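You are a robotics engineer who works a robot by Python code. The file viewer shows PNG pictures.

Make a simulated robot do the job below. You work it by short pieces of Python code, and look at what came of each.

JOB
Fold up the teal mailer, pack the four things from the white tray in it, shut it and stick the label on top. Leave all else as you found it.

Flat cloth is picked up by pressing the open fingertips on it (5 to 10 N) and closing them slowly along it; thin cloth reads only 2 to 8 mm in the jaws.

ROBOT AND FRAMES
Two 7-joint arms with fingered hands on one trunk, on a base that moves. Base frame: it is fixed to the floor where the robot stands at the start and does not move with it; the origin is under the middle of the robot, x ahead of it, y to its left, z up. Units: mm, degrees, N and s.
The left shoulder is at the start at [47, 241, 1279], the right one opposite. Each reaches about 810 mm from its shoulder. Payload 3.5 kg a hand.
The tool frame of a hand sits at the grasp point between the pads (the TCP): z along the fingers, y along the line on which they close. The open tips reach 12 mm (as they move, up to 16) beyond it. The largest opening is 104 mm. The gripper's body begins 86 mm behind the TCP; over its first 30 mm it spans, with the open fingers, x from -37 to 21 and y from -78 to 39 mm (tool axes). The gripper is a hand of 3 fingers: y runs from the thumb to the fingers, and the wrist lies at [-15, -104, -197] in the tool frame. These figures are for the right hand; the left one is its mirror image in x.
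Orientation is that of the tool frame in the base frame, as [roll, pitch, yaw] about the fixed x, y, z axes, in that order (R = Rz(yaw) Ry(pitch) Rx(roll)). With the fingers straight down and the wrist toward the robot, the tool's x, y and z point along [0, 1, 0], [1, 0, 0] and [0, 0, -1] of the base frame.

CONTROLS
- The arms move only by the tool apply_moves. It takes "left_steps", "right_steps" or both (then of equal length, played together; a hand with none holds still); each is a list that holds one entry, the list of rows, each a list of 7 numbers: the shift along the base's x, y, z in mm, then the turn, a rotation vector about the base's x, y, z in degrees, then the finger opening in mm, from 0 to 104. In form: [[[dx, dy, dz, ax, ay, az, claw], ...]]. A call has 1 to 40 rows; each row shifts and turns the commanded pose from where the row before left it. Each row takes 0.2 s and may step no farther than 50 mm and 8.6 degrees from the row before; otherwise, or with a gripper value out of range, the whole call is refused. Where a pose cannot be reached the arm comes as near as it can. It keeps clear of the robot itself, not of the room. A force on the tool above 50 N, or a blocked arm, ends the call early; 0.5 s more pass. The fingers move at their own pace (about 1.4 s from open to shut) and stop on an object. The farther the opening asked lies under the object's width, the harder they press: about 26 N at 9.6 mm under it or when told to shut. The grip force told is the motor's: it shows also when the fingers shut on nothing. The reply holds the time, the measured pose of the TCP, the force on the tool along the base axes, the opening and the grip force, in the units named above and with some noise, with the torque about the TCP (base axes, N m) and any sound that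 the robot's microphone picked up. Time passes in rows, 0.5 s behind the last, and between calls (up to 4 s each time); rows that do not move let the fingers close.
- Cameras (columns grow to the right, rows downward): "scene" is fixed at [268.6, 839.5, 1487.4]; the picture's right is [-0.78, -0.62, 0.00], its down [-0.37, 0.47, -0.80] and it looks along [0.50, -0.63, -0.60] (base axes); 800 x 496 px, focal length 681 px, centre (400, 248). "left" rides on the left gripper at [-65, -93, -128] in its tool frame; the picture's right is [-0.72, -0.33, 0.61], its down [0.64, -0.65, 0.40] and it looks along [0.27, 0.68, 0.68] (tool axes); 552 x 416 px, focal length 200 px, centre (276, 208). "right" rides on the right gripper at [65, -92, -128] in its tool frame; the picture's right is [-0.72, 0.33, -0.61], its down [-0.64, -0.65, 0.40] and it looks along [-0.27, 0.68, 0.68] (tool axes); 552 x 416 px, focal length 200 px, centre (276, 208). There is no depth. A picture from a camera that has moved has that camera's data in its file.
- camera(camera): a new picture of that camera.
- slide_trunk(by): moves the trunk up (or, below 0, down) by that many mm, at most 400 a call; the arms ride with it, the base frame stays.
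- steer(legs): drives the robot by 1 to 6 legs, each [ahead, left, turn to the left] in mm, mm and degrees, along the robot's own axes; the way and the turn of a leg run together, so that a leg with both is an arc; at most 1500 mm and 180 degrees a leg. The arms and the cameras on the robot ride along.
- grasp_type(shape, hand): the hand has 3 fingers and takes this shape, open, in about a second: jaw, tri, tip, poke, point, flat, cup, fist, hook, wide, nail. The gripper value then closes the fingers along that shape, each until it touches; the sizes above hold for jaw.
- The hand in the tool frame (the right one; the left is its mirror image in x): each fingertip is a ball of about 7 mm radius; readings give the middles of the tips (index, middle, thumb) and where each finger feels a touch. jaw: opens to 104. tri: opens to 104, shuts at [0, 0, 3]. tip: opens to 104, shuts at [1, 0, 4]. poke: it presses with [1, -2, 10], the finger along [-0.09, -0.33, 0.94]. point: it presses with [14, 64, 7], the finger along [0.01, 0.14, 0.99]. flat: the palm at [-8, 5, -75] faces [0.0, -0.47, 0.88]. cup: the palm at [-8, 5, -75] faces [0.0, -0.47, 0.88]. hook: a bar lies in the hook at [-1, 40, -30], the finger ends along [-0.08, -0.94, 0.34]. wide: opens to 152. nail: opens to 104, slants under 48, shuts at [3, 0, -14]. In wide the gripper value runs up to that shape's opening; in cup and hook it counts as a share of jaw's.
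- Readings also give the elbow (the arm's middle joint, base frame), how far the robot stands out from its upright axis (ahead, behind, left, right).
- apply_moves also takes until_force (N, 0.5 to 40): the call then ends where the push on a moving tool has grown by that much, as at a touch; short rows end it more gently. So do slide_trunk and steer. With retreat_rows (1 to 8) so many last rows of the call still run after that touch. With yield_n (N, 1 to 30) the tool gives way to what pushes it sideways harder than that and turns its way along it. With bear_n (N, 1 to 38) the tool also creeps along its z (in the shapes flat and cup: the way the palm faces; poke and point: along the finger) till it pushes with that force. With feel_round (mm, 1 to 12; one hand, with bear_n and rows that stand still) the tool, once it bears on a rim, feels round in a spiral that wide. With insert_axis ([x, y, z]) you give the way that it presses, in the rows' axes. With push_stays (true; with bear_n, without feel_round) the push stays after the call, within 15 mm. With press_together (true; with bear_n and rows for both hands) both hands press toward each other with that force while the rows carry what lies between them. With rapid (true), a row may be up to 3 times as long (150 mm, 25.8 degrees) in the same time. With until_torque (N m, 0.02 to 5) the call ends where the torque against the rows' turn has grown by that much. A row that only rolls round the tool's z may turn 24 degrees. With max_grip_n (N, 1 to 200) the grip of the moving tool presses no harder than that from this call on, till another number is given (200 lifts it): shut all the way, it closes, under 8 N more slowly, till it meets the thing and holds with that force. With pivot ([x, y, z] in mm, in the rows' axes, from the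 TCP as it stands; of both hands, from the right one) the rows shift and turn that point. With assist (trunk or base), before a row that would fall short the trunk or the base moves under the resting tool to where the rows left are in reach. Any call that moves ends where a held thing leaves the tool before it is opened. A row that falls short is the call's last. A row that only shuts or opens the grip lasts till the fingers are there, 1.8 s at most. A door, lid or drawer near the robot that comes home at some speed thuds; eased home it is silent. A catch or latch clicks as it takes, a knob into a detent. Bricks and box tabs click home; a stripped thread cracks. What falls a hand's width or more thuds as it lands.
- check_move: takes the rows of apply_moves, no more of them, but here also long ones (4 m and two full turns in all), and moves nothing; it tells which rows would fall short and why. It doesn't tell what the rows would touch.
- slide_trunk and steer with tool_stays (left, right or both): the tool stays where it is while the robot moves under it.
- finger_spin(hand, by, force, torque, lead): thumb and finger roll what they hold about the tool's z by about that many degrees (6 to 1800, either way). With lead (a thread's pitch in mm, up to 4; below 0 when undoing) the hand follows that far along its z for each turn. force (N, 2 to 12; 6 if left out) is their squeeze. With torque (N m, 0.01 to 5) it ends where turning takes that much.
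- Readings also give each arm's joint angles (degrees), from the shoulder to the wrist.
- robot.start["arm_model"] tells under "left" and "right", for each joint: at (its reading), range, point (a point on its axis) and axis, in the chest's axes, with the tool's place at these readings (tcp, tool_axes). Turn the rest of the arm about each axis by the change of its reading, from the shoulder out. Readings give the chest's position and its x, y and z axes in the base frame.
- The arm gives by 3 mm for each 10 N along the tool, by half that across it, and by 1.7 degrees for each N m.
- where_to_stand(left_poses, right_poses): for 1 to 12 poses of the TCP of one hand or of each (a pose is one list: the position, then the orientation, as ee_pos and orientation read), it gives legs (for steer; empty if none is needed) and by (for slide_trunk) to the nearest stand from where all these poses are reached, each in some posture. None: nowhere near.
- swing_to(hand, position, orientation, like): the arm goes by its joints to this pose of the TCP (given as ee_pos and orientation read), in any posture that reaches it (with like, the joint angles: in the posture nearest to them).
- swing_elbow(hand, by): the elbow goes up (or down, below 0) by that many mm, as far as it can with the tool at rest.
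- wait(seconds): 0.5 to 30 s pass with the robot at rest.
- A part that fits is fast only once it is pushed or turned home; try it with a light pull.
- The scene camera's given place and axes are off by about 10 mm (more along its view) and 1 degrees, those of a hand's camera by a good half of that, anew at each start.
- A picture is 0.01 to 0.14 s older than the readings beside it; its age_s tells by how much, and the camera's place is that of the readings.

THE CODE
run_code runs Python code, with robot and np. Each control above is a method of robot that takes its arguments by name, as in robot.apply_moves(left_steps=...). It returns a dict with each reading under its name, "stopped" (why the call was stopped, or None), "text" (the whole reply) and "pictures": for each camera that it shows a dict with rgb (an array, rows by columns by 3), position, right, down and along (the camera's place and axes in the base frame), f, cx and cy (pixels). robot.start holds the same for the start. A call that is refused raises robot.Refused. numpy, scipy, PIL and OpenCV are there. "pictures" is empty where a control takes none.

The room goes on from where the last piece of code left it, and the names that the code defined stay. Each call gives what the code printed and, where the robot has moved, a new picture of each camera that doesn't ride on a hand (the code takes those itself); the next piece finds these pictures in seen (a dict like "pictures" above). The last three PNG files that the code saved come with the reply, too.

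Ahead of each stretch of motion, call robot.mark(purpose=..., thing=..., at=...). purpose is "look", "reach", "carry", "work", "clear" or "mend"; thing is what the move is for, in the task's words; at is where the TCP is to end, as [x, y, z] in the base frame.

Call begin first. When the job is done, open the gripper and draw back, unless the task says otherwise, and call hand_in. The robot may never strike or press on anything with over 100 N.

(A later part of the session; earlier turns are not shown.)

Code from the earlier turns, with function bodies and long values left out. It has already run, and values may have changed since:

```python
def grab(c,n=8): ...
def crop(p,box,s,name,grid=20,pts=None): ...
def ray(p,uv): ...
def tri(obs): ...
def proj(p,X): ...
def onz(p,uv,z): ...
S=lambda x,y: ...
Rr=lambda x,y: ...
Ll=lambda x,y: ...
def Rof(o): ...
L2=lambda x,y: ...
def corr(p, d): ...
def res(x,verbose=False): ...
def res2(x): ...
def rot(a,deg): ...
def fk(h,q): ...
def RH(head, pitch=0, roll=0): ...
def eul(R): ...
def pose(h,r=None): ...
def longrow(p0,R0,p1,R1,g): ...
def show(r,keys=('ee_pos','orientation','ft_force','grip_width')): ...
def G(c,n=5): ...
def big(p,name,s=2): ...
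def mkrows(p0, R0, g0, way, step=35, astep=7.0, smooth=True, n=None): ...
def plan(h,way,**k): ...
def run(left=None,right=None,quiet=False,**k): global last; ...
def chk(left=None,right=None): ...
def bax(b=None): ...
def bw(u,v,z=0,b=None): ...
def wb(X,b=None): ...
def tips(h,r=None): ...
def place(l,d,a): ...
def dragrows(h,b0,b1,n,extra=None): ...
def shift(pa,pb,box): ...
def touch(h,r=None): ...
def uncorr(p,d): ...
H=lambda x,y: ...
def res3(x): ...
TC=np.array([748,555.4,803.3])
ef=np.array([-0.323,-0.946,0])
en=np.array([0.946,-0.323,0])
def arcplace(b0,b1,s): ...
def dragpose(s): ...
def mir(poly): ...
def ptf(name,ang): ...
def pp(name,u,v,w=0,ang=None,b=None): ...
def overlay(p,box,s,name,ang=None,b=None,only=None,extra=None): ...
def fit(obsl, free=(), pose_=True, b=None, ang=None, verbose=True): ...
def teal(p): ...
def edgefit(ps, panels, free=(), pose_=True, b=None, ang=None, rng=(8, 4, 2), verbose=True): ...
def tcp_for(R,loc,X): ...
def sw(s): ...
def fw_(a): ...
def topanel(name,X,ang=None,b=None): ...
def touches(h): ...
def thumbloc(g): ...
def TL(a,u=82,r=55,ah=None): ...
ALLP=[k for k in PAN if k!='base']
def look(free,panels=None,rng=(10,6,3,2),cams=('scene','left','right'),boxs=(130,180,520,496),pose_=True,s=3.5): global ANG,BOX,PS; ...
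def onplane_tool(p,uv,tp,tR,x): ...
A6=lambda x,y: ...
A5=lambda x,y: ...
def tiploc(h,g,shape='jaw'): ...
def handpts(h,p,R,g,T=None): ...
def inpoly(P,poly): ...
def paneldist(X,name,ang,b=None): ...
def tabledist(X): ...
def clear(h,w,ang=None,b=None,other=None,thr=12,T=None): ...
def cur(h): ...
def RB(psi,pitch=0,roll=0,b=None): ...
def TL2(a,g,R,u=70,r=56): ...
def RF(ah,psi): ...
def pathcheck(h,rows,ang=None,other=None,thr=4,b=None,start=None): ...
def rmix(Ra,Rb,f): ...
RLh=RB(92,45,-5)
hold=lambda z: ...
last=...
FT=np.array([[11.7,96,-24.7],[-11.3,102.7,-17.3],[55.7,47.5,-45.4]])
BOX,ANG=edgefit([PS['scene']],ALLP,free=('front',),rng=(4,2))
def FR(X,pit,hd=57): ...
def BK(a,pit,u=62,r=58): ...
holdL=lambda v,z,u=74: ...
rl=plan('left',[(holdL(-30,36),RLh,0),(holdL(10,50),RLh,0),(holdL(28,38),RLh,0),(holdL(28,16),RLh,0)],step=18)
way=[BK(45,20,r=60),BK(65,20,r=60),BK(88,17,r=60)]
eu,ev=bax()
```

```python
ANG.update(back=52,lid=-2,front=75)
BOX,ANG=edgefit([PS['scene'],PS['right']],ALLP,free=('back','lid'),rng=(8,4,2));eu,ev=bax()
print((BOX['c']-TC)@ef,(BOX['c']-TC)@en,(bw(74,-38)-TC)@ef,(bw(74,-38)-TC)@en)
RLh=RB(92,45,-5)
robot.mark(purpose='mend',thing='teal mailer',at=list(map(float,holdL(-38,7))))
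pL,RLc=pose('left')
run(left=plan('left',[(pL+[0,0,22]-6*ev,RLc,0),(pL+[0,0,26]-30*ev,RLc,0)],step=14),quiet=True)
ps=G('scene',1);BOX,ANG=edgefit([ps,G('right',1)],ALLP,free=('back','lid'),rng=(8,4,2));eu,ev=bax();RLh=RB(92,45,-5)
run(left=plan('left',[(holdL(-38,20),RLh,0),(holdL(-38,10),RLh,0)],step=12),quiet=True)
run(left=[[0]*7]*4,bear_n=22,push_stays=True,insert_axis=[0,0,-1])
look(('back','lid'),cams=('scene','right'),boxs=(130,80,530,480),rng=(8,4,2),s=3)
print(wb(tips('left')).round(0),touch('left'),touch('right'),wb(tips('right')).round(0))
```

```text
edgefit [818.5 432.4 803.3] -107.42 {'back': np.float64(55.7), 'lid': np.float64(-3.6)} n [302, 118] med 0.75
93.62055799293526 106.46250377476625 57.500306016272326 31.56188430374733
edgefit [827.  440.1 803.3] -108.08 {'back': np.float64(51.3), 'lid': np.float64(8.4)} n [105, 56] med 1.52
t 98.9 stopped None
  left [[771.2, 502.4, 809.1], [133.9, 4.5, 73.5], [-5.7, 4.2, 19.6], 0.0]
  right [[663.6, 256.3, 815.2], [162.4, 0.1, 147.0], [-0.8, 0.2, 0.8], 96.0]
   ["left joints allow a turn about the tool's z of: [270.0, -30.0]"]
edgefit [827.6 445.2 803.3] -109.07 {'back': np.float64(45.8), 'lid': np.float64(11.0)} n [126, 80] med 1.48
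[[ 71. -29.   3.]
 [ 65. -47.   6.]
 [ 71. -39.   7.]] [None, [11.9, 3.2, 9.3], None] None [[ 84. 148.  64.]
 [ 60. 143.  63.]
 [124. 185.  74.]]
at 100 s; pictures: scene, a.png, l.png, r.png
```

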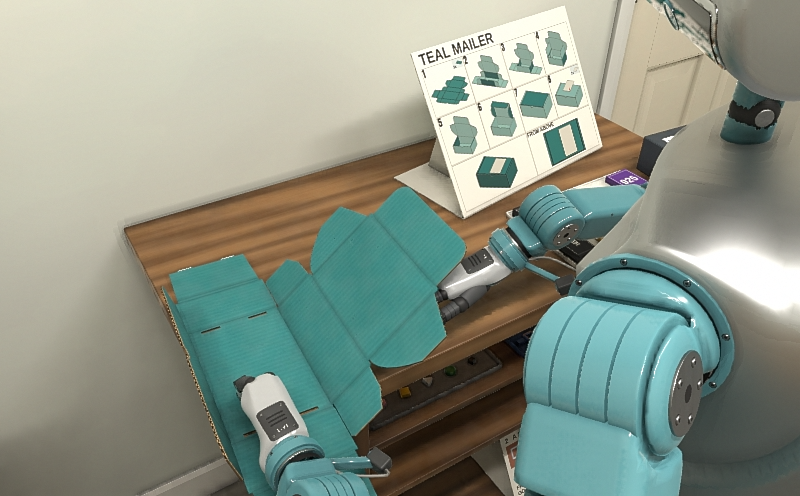

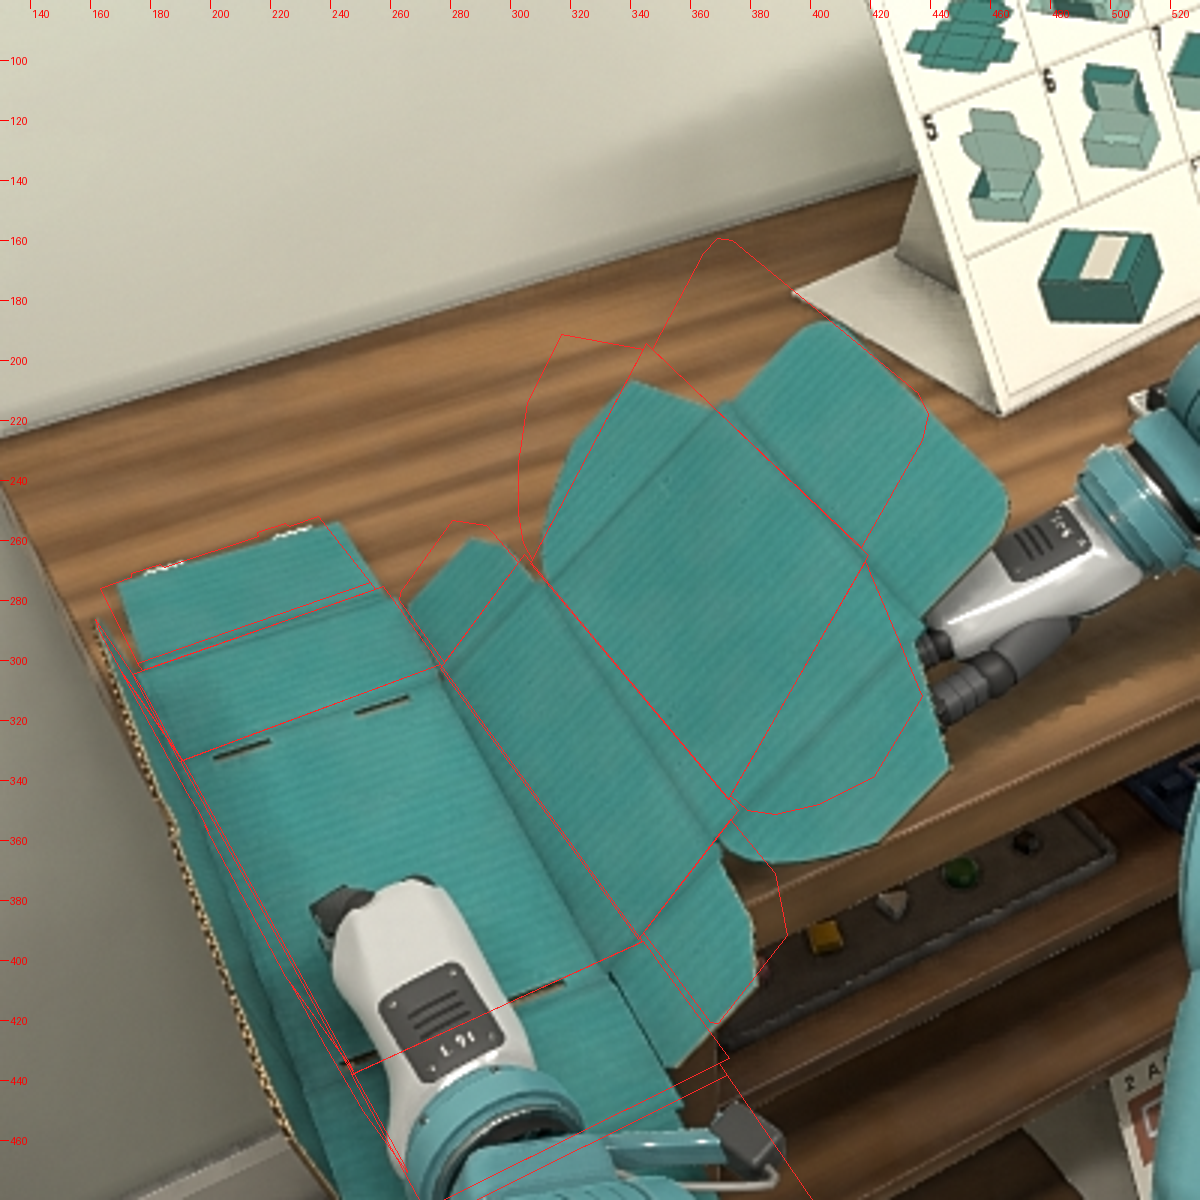

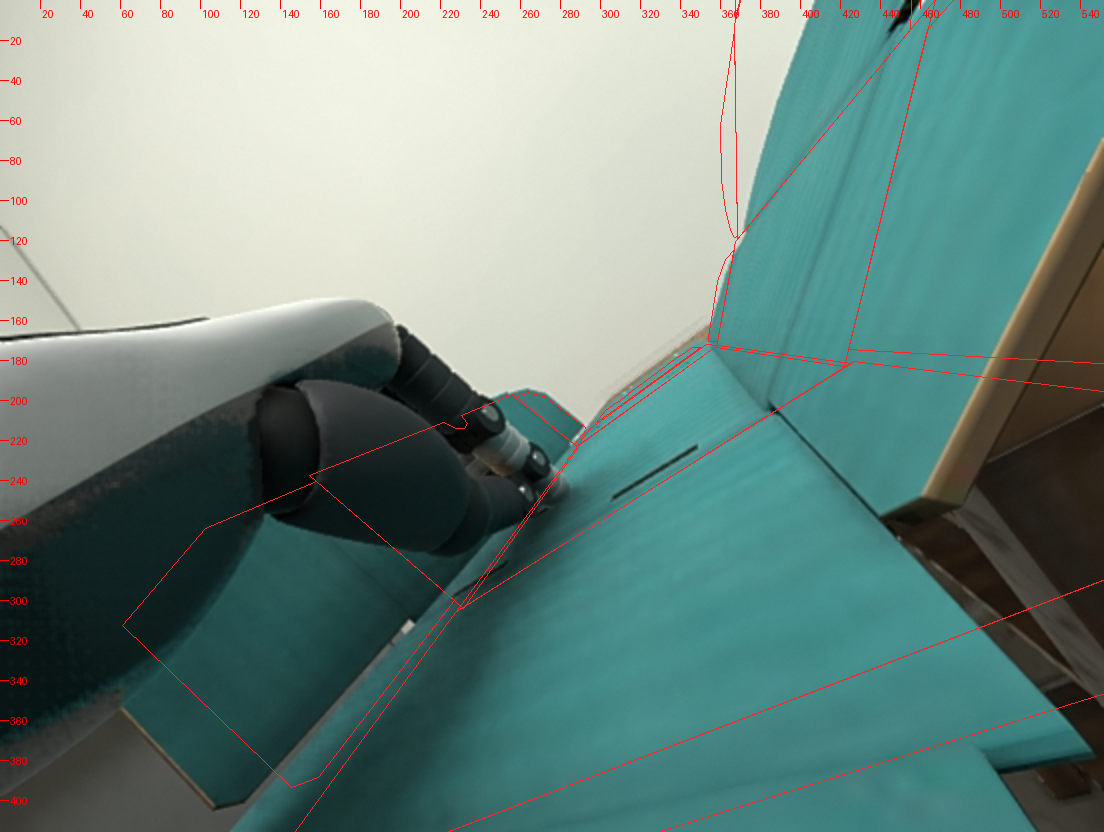

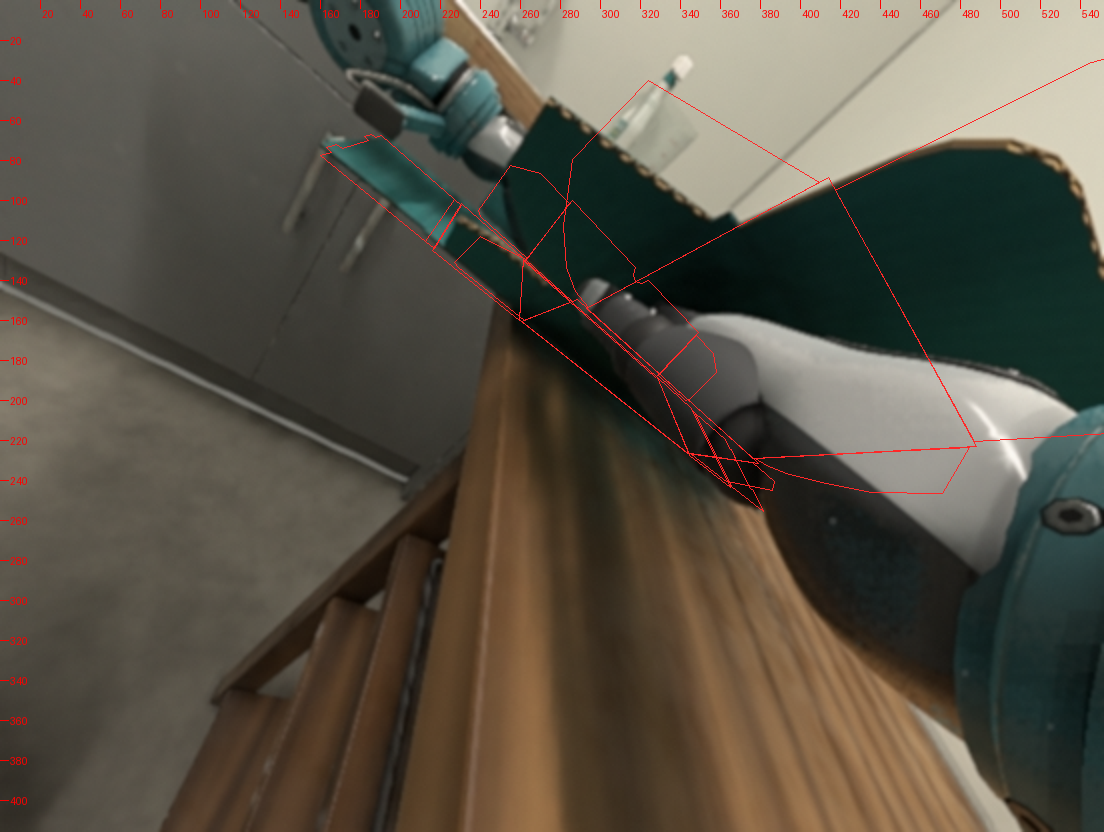

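```python
ps=PS['scene'];C3=lambda x,y:(130+x/3,80+y/3)
BOX,ANG=fit([(ps,'iL',(-258,-60.7),C3(118,584)),(ps,'iL',(-258,60.7),C3(340,521)),(ps,'base',(-101.8,35.5),C3(382,703)),(ps,'base',(101.8,35.5),C3(537,991)),(ps,'wL',(-160.5,239),C3(631,379)),(ps,'wR',(160.5,239),C3(949,768)),(ps,'eBR',(166.7,121.5),C3(757,985))],free=('back','lid'))
BOX,ANG=edgefit([PS['scene'],PS['right'],PS['left']],ALLP,free=('back','lid','front'),rng=(4,2));eu,ev=bax()
print((BOX['c']-TC)@ef,(BOX['c']-TC)@en,wb(tips('left')).round(0),wb(tips('right')).round(0))
overlay(ps,(130,80,530,496),3,'a.png')
```

```text
fit [827.9 457.8 803.3] -113.7 {'back': np.float64(39.2), 'lid': np.float64(1.3)} res [-0.3 -0.5 -0.1 -0.1  0.8  0.3 -0.5  0.4 -0.3 -0.1  0.2  0.1  0.1 -0.3]
edgefit [826.6 458.1 803.3] -113.47 {'back': np.float64(43.0), 'lid': np.float64(-4.6), 'front': np.float64(76.5)} n [277, 101, 139] med 0.77
66.62910996109795 105.82340813386267 [[ 67. -12.   3.]
 [ 62. -31.   6.]
 [ 68. -22.   7.]] [[ 67. 166.  64.]
 [ 43. 159.  63.]
 [103. 205.  74.]]
at 100 s; pictures: a.png
```

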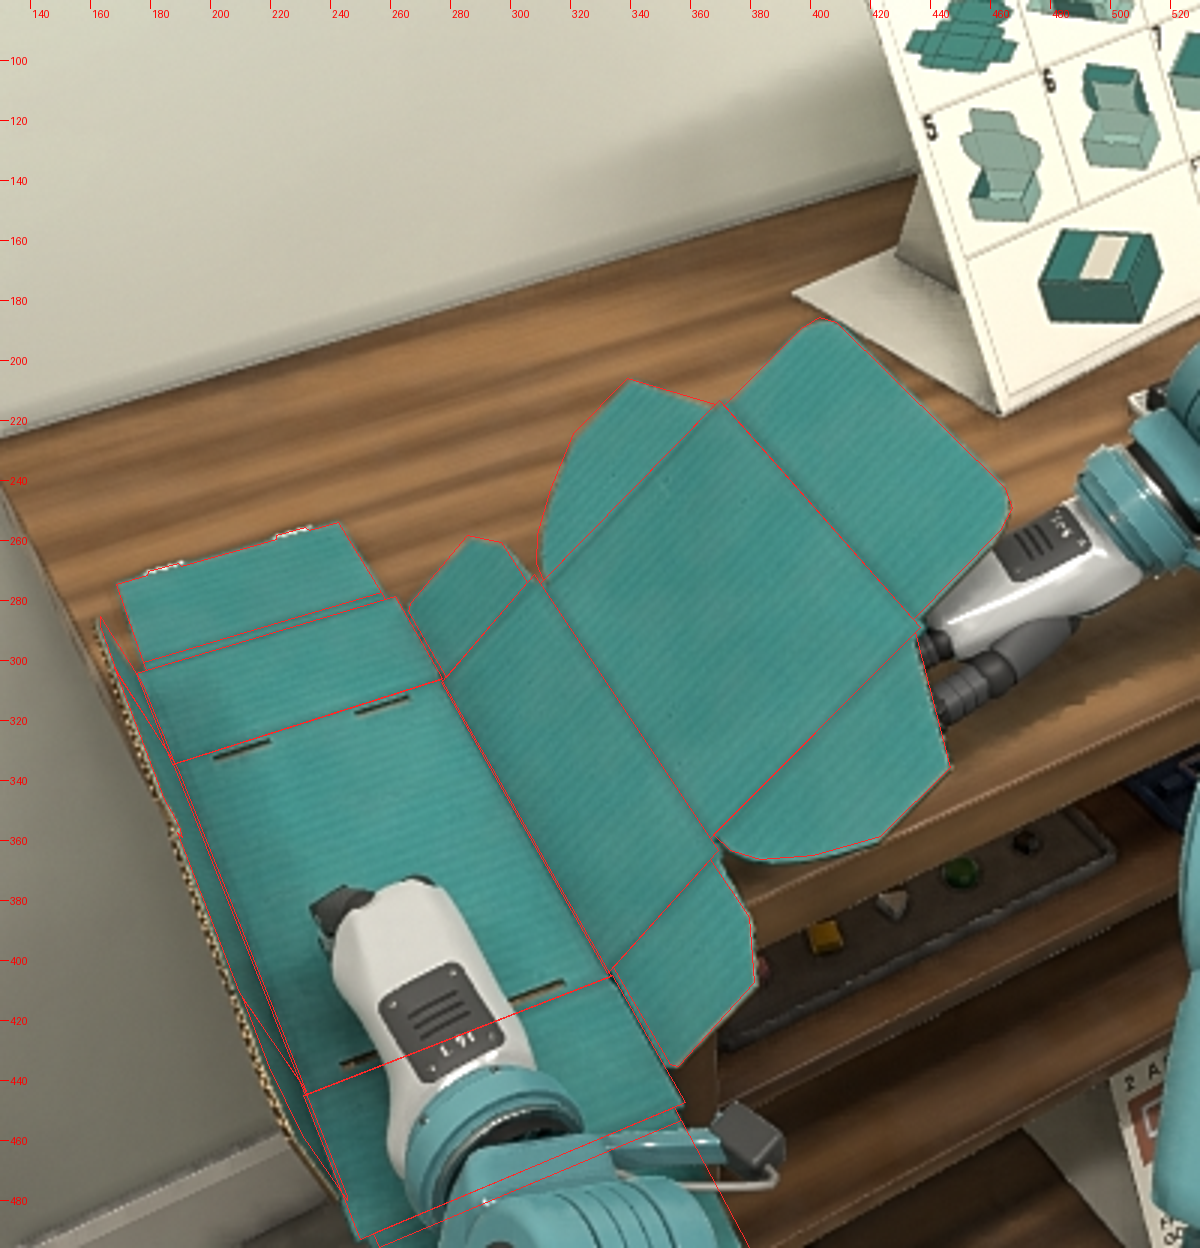

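```python
ANG.update(back=40,lid=0,front=75.5)
Bn={'c':BOX['c']+52*ef,'a':BOX['a']+2}
RWn=RH(55,20);wR_=(tcp_for(RWn,FT[1],bw(58,122,23,b=Bn)),RWn,104)
print(clear('right',wR_,b=Bn,T=FT,thr=10))
rr=plan('right',[wR_],n=5);rl=[list(map(float,np.r_[52*ef/5,0,0,0,0]))]*5
robot.mark(purpose='mend',thing='teal mailer',at=list(map(float,pose('left')[0]+52*ef)))
run(left=rl,right=rr);BOX=Bn
look(('back','lid'),cams=('scene','right'),boxs=(130,80,530,480),rng=(16,10,6,4,2),s=3)
print(wb(tips('left')).round(0),touch('left'),touch('right'),wb(tips('right')).round(0))
```

```text
back/index:7+middle:9 lid/index:6+indexP:6 wR/index:9+indexP:8
t 102.6 stopped None
  left [[757.1, 454.7, 809.2], [133.7, 4.5, 73.7], [1.5, 7.8, 18.9], 0.0]
  right [[651.5, 247.8, 774.3], [160.4, -0.3, 145.3], [0.2, 0.6, -0.2], 96.0]
   ["left joints allow a turn about the tool's z of: [290.0, -20.0]", "right joints allow a turn about the tool's z of: [60.0, -280.0]"]
edgefit [814.6 410.1 803.3] -115.35 {'back': np.float64(33.5), 'lid': np.float64(3.5)} n [294, 106] med 0.92
[[ 68. -10.   3.]
 [ 64. -29.   6.]
 [ 71. -19.   7.]] [None, [14.5, 4.7, 10.8], None] None [[ 76. 134.  27.]
 [ 51. 126.  26.]
 [112. 174.  35.]]
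at 104 s; pictures: scene, a.png, l.png, r.png
```

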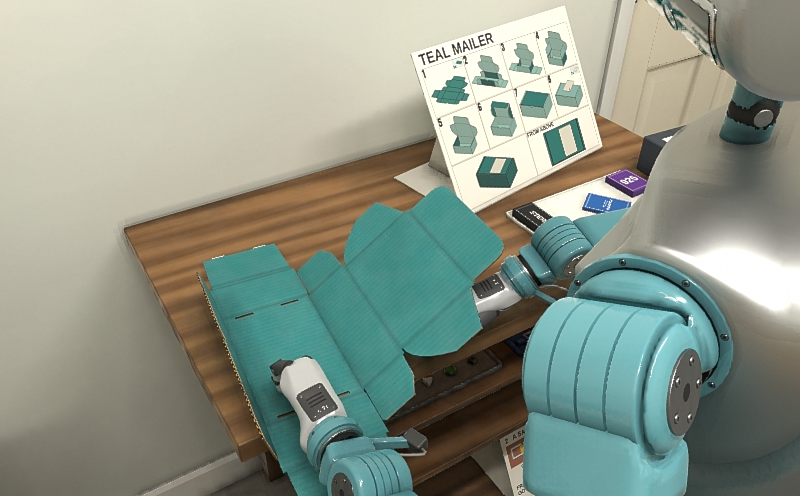

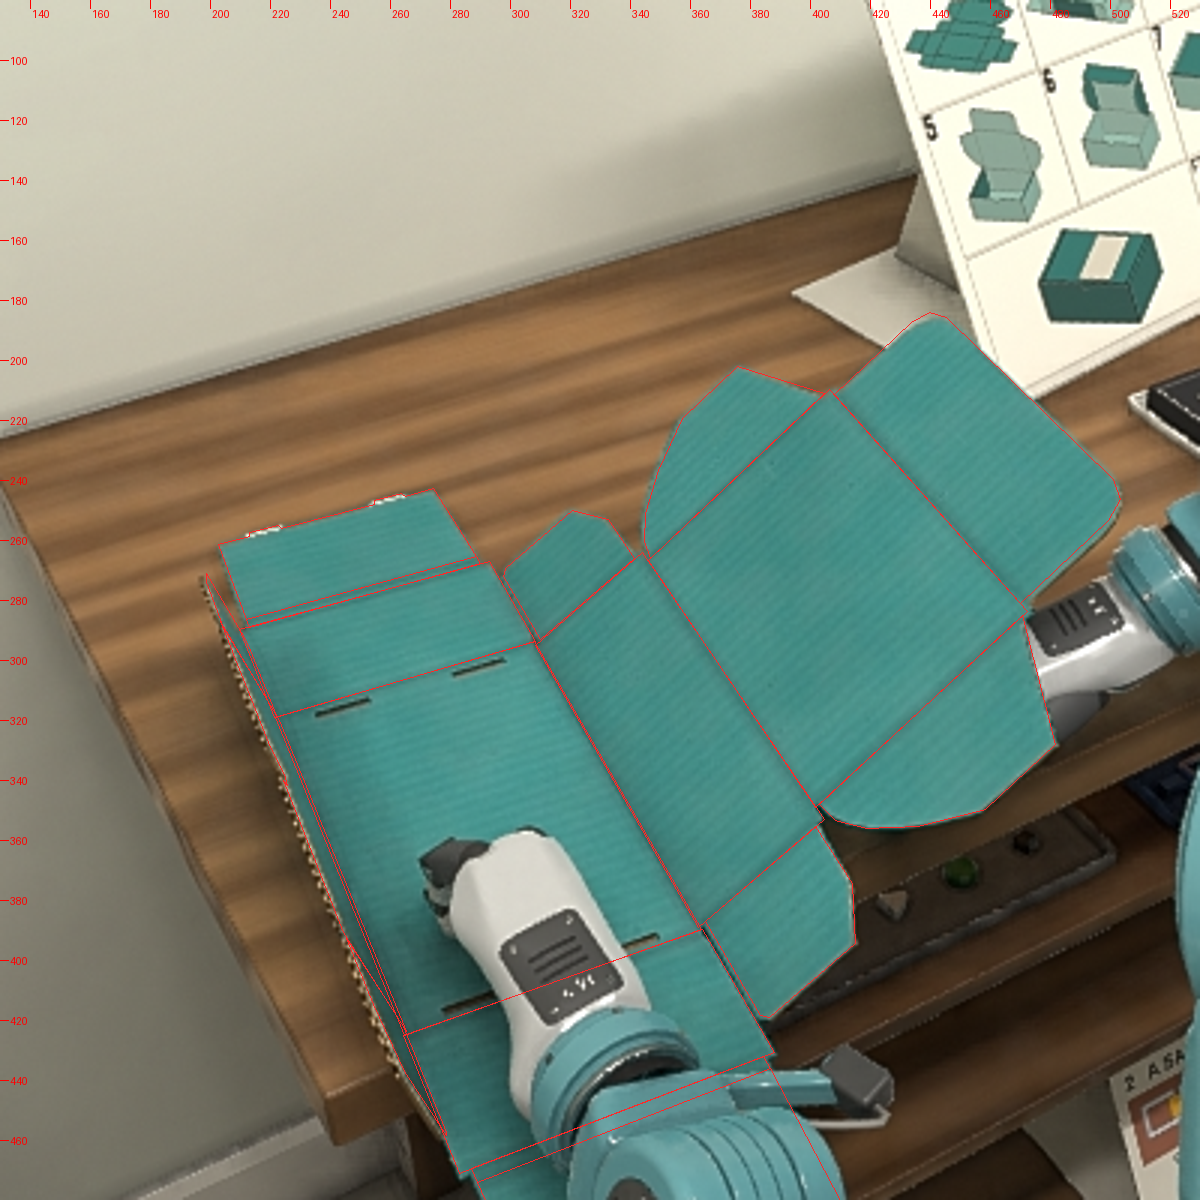

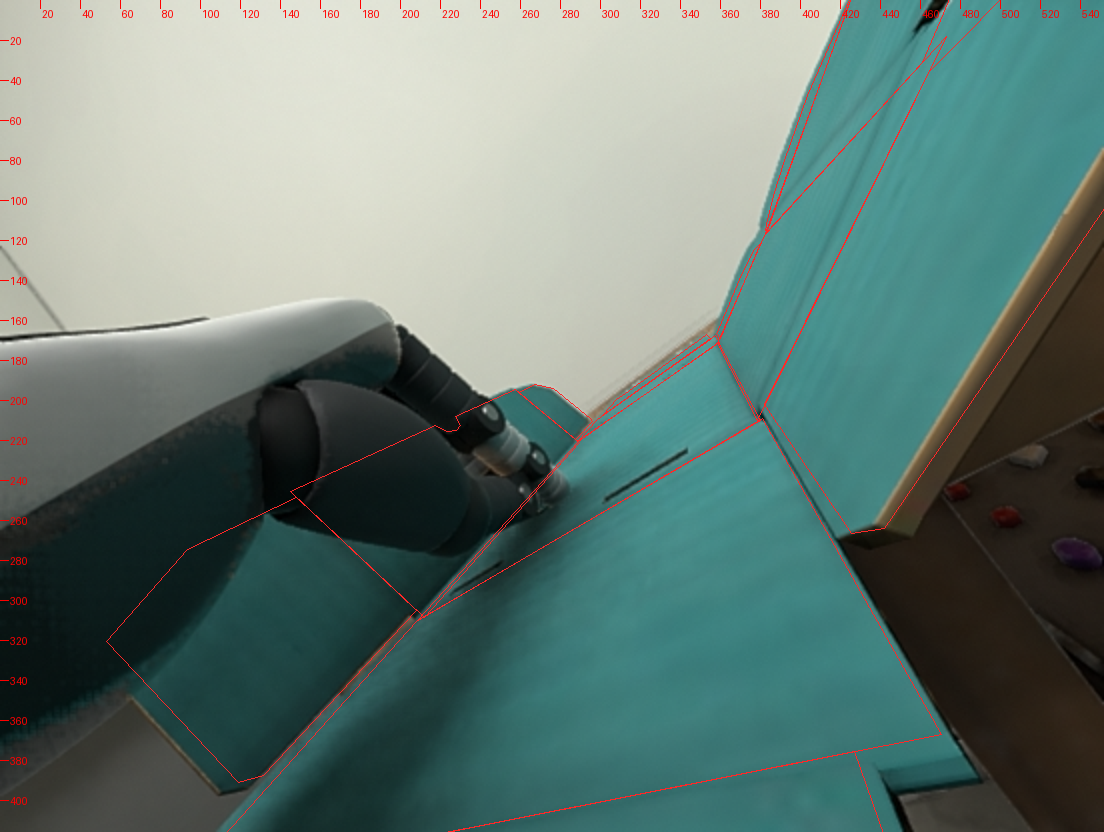

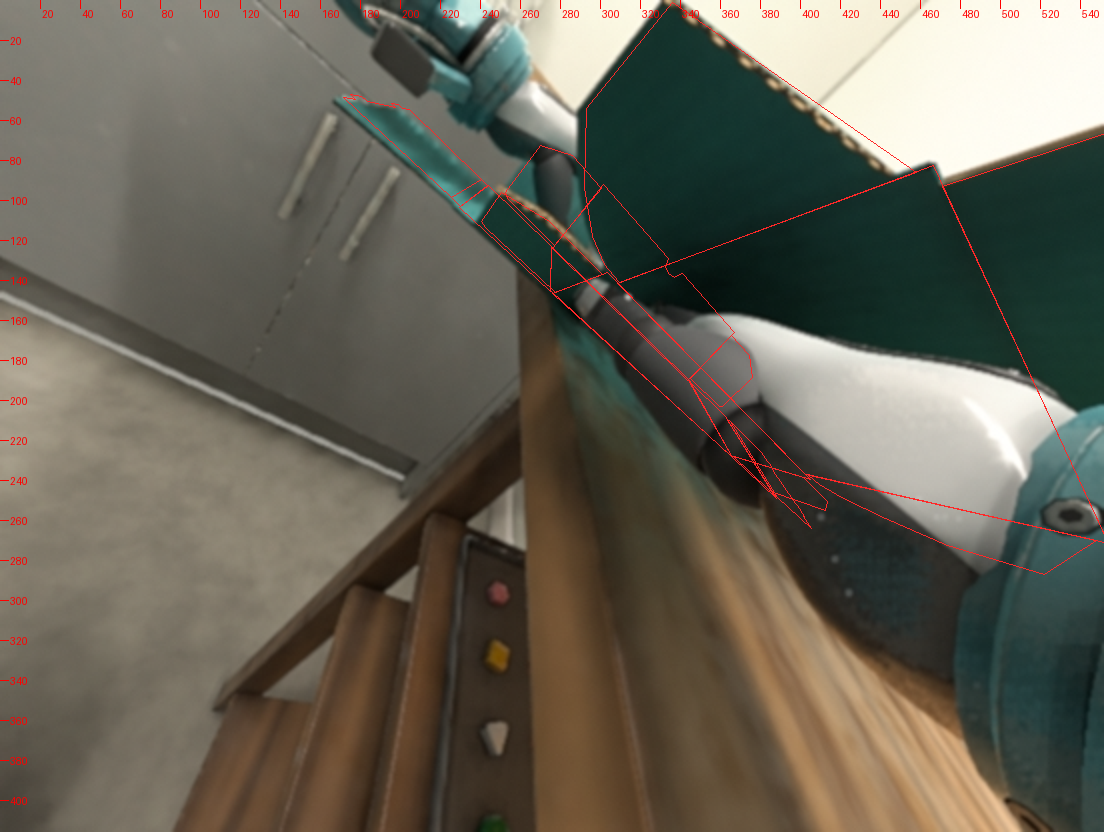

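```python
ANG.update(back=37,lid=0)
BOX,ANG=edgefit([PS['scene'],PS['right'],PS['left']],ALLP,free=('back',),rng=(4,2));eu,ev=bax()
RLh=RB(92,45,-5);pL,RLc=pose('left')
robot.mark(purpose='reach',thing='teal mailer',at=list(map(float,holdL(-40,7,76))))
run(left=plan('left',[(pL+[0,0,20]-2*ev,RLc,0),(holdL(-38,26,76),RLh,0)],step=12),quiet=True)
run(left=plan('left',[(holdL(-40,10,76),RLh,0)],step=9),quiet=True)
run(left=[[0]*7]*4,bear_n=20,push_stays=True,insert_axis=[0,0,-1],quiet=True)
BOX,ANG=edgefit([G('scene',1),G('right',1)],ALLP,free=('back',),rng=(8,4,2));eu,ev=bax()
print(wb(tips('left')).round(0),last['left_ft_force'],touch('left'))
def FR(X,pit,hd=50): R=RH(hd,pit);return (tcp_for(R,FT[1],X),R,104)
way=[BK(45,20,r=58),BK(65,20),BK(85,18),BK(105,15),BK(122,12)]
rr=plan('right',way,step=14);t=chk(right=rr)
if 'short' not in t and wb(tips('left'))[2,1]<-34:
    robot.mark(purpose='work',thing='teal mailer back wall',at=list(map(float,BK(138,10)[0])))
    run(right=rr+[[0]*6+[104]]*2);print(touch('right'),last['right_mean force'])
    ANG.update(back=123)
    look(('back','lid'),boxs=(100,80,500,480),rng=(14,8,4,2),s=3)
    print(wb(tips('left')).round(0))
```

```text
edgefit [812.9 411.  803.3] -115.12 {'back': np.float64(36.3)} n [295, 98, 194] med 1.13
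edgefit [813.4 407.9 803.3] -114.78 {'back': np.float64(34.4)} n [279, 96] med 0.63
[[ 72. -39.   5.]
 [ 67. -57.   8.]
 [ 72. -48.   9.]] [-1.8, 2.8, 18.1] [None, [10.2, 4.4, 9.4], None]
every row is in reach
right fingertips at the last pose, as now bent (base frame): [[716.0, 404.0, 862.0], [741.0, 398.0, 860.0], [665.0, 389.0, 875.0]]
t 110.5 stopped None
  left [[764.7, 478.8, 810.8], [133.9, 4.7, 66.7], [-1.3, 1.3, 18.6], 0.0]
  right [[669.5, 327.3, 817.0], [167.9, 0.2, 139.8], [-1.7, -2.1, -0.2], 96.0]
   ["right joints allow a turn about the tool's z of: [50.0, -230.0]"]
[None, [-7.2, 117.2, -22.7], None] [-1.03, -2.01, -0.43]
edgefit [811.3 409.2 803.3] -115.05 {'back': np.float64(121.7), 'lid': np.float64(-1.2)} n [337, 305, 223] med 0.95
[[ 70. -38.   5.]
 [ 65. -55.   7.]
 [ 70. -46.   9.]]
at 110 s; pictures: scene, a.png, l.png, r.png
```

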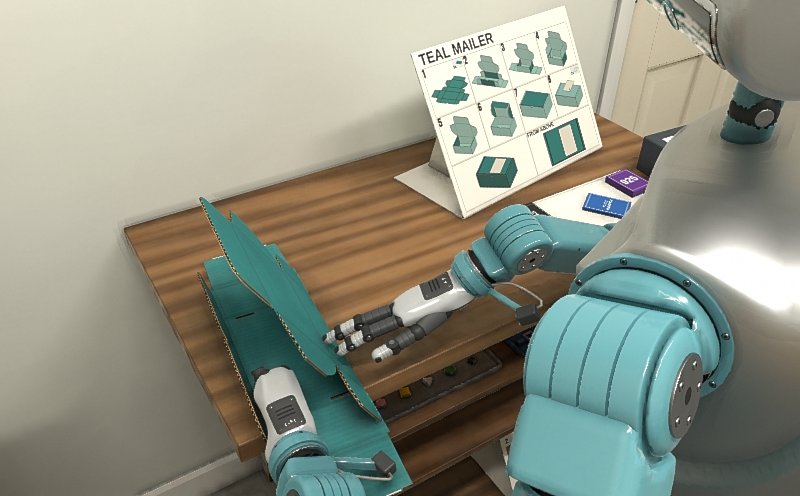

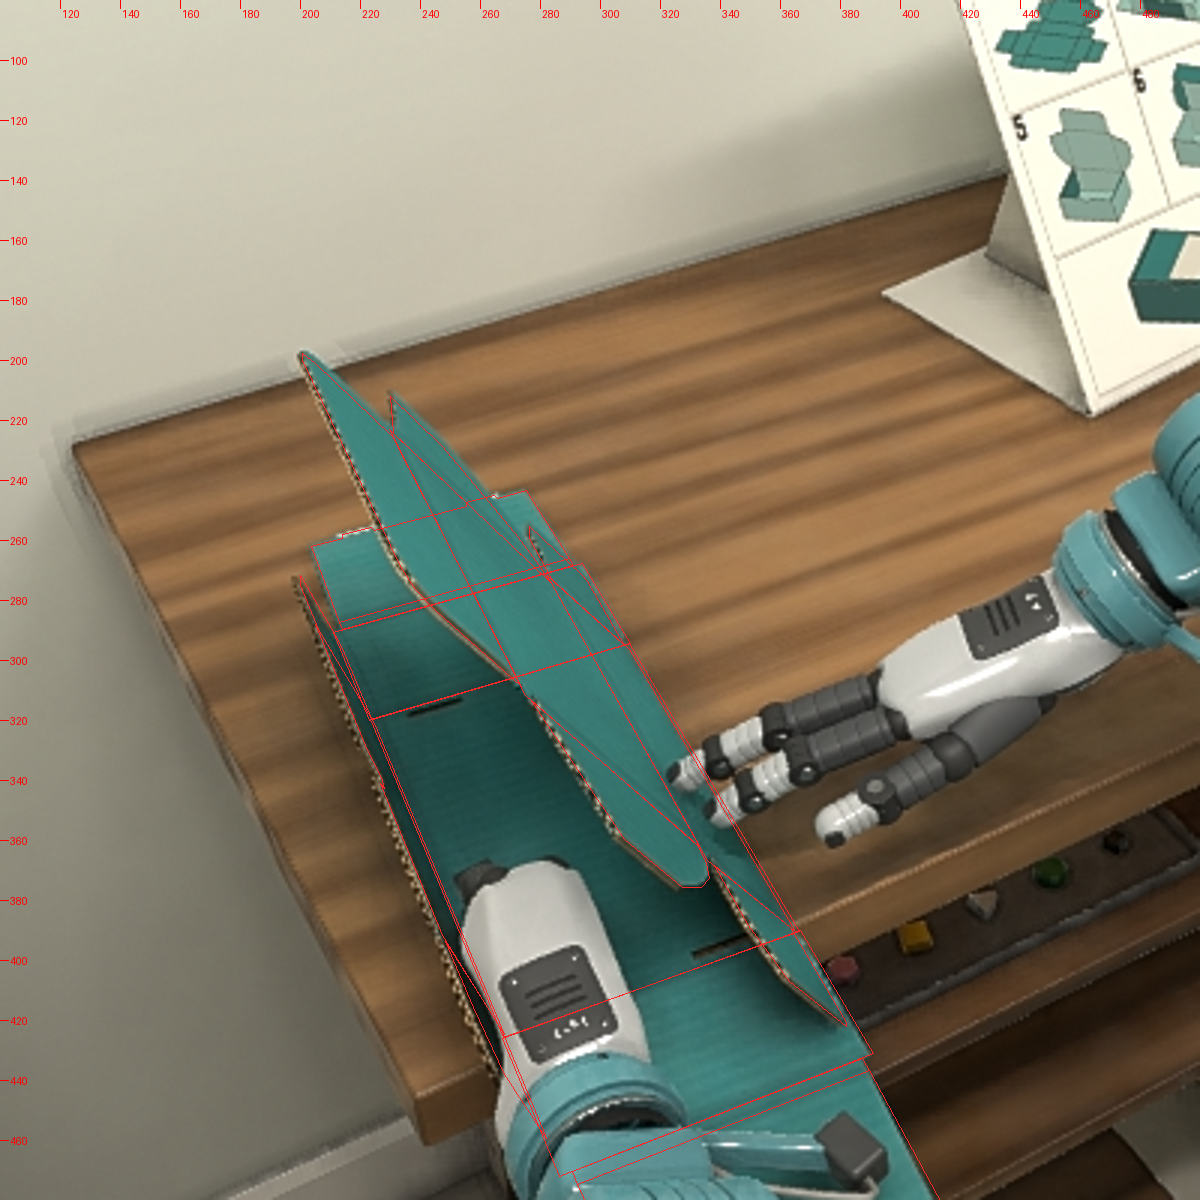

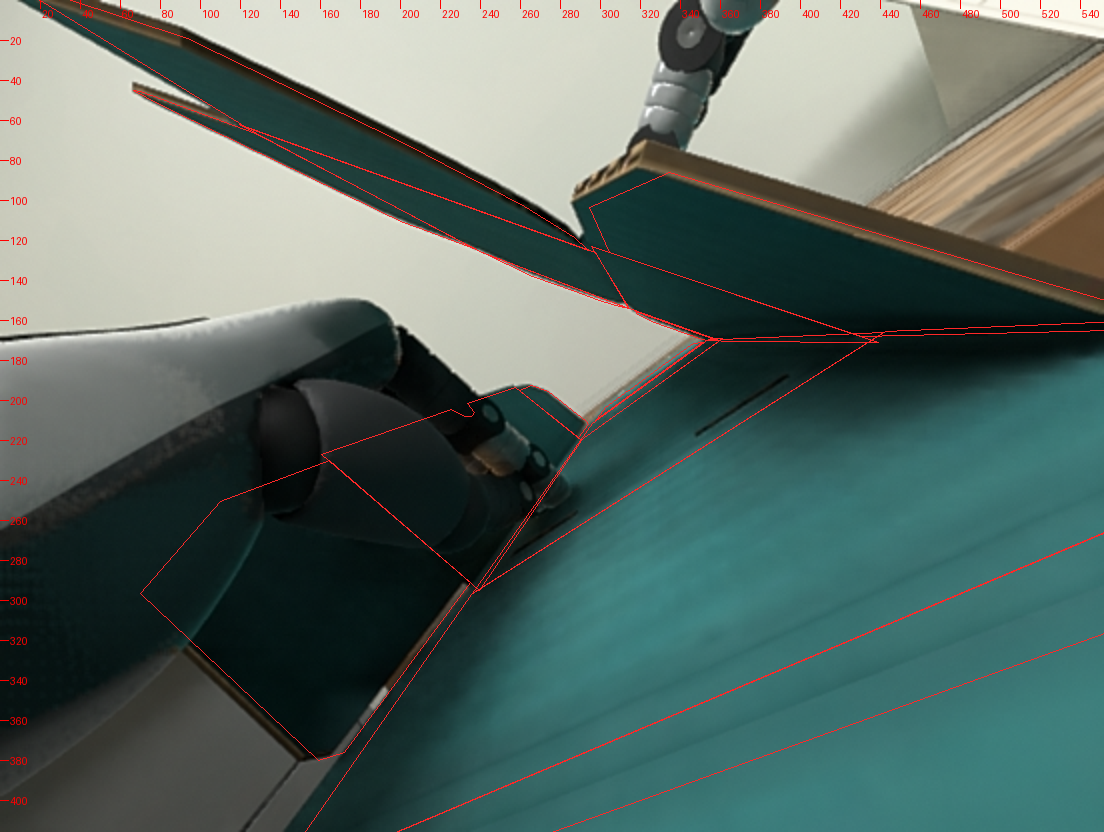

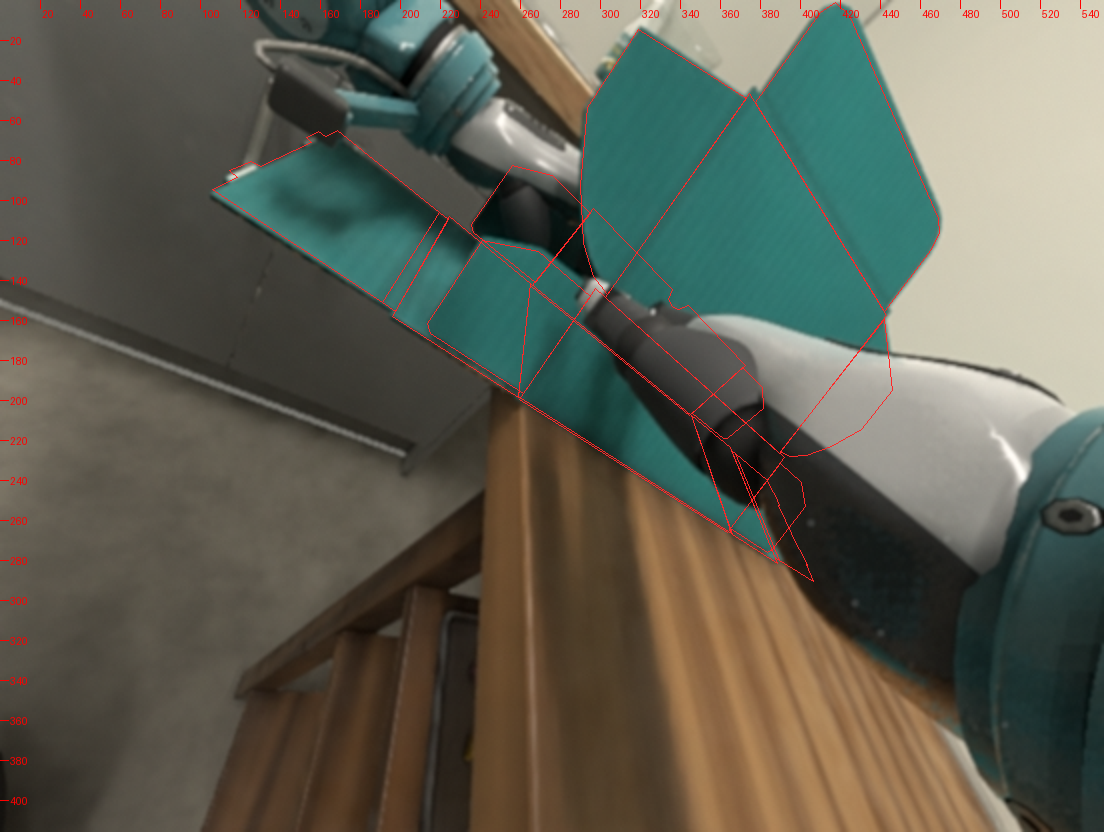

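```python
eu,ev=bax()
way=[BK(135,9,r=58),BK(152,6,r=57)]
run(right=plan('right',way,step=5),until_force=7);print(touch('right'))
ANG.update(back=138,lid=-3)
look(('back','lid','wR'),boxs=(100,80,500,480),rng=(14,8,4,2),s=3)
print(wb(tips('right')).round(0),last['left_ft_force'])
```

```text
t 112.1 stopped stopped in row 5 (right hand): the force on the tool changed by as much as was asked; the commanded pose now lies on the row's line, as far along as the tool got
  left [[764.7, 478.9, 810.7], [133.9, 4.7, 66.7], [-1.6, 2.8, 18.5], 0.0]
  right [[670.9, 343.0, 816.7], [171.6, 0.0, 139.4], [-0.2, -3.6, 4.2], 96.0]
   ["right joints allow a turn about the tool's z of: [50.0, -210.0]", "stopped in row 5 (right hand): the force on the tool changed by as much as was asked; the commanded pose now lies on the row's line, as far along as the tool got"]
[None, [-9.0, 111.7, -18.0], None]
edgefit [811.3 409.1 803.3] -115.0 {'back': np.float64(135.8), 'lid': np.float64(0.6), 'wR': np.float64(1.2)} n [248, 297, 193] med 0.97
[[ 86.  29.  52.]
 [ 62.  23.  48.]
 [126.  62.  69.]] [-1.6, 2.8, 18.5]
at 112 s; pictures: scene, a.png, l.png, r.png
```

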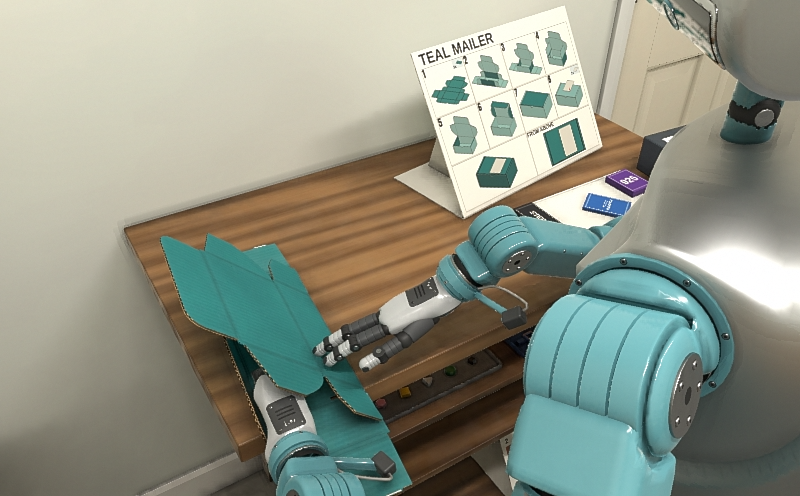

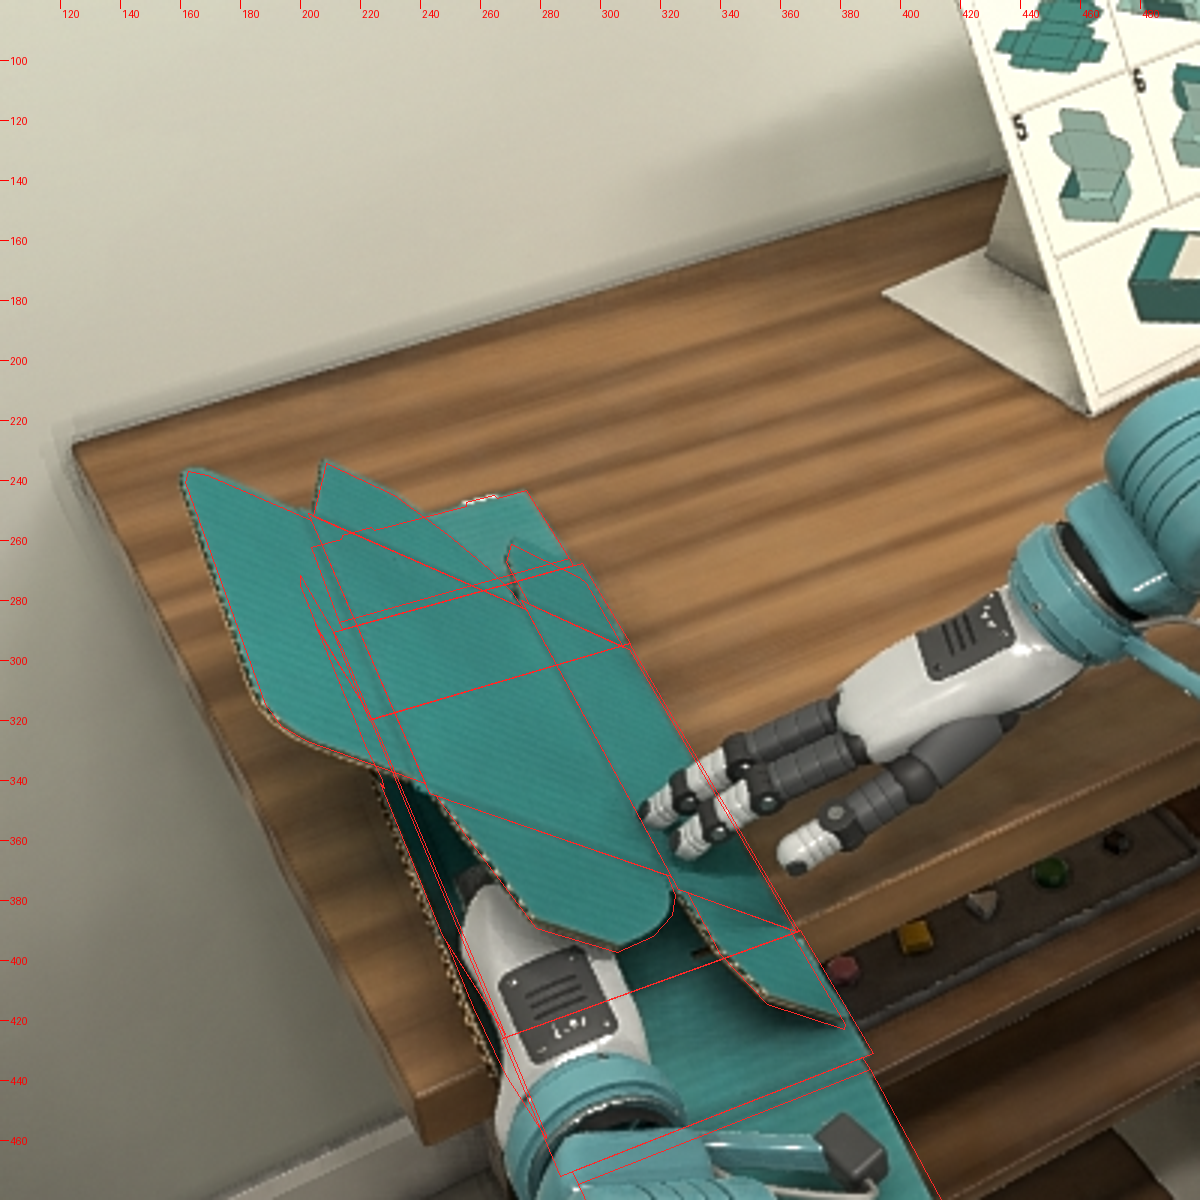

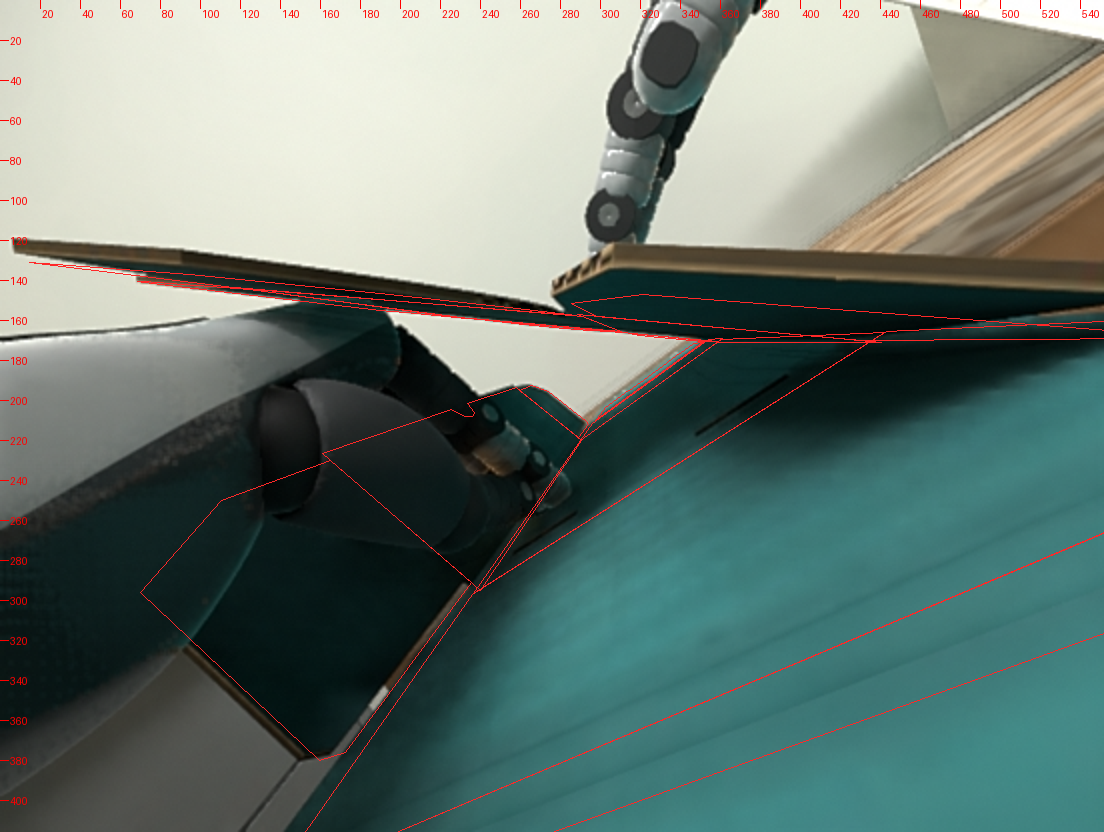

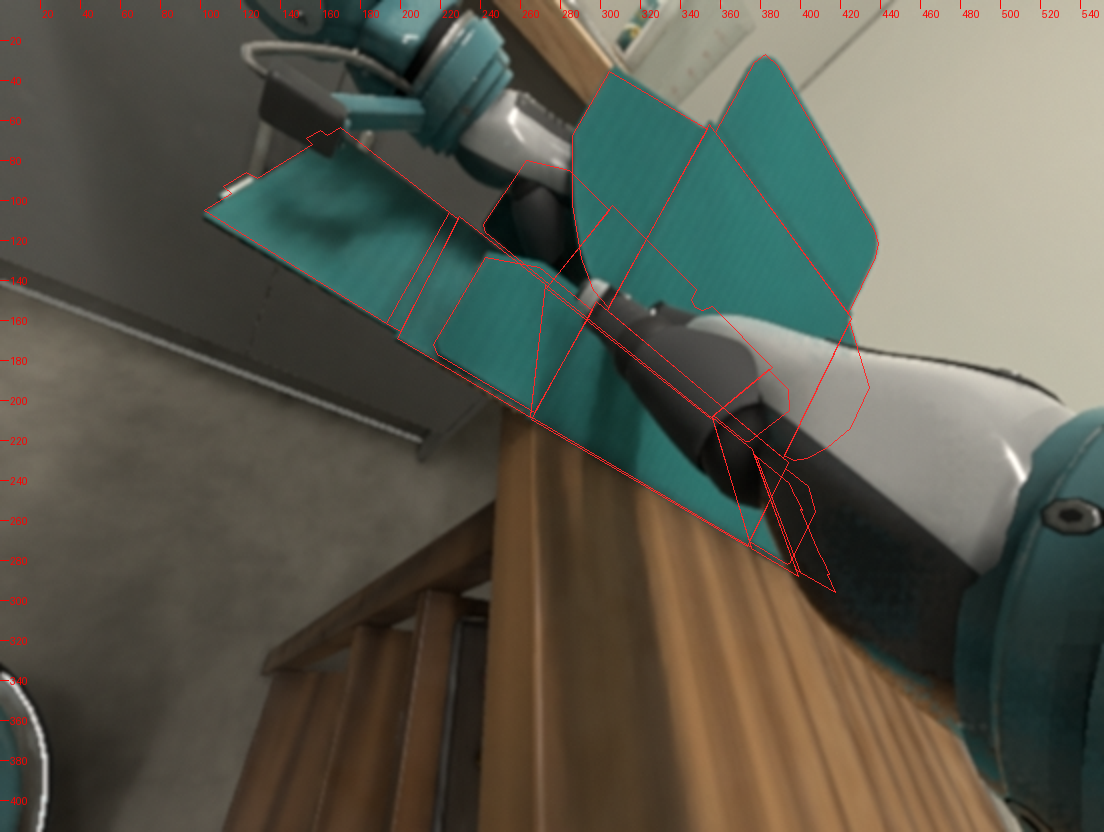

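```python
last=robot.wait(seconds=8);print(last['right_mean force'])
eu,ev=bax()
RWw=RH(45,26);wait_=(tcp_for(RWw,FT[1],[505,120,790]),RWw,104)
way=[BK(115,13),BK(90,17),BK(68,20),FR(bw(85,165,52),22),FR(bw(150,235,40),26),wait_]
rr=plan('right',way,step=26)
pathcheck_=lambda: None
for w in way[2:]: print(clear('right',w,{**ANG,'back':72,'lid':0},T=FT,thr=12))
t=chk(right=rr)
if 'short' not in t:
    robot.mark(purpose='clear',thing='teal mailer back wall',at=list(map(float,wait_[0])))
    run(right=rr)
    ANG.update(back=73,lid=0,wR=0)
    look(('back','lid','front'),boxs=(130,80,530,480),rng=(16,10,6,4,2),s=3)
```

```text
[0.83, -1.67, 5.69]
back/index:5+middle:4 lid/index:9+middle:12



every row is in reach
right fingertips at the last pose, as now bent (base frame): [[481.0, 131.0, 788.0], [506.0, 123.0, 788.0], [429.0, 119.0, 791.0]]
t 123.9 stopped None
  left [[764.7, 478.8, 810.6], [133.9, 4.7, 66.7], [-1.3, 1.2, 19.5], 0.0]
  right [[435.4, 66.8, 726.4], [155.1, 0.3, 135.2], [0.3, 0.6, 0.4], 96.0]
   ["right joints allow a turn about the tool's z of: [20.0, -140.0]"]
edgefit [811.8 409.7 803.3] -114.99 {'back': np.float64(75.6), 'lid': np.float64(-1.2), 'front': np.float64(76.6)} n [286, 198, 139] med 0.75
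at 124 s; pictures: scene, a.png, l.png, r.png
```

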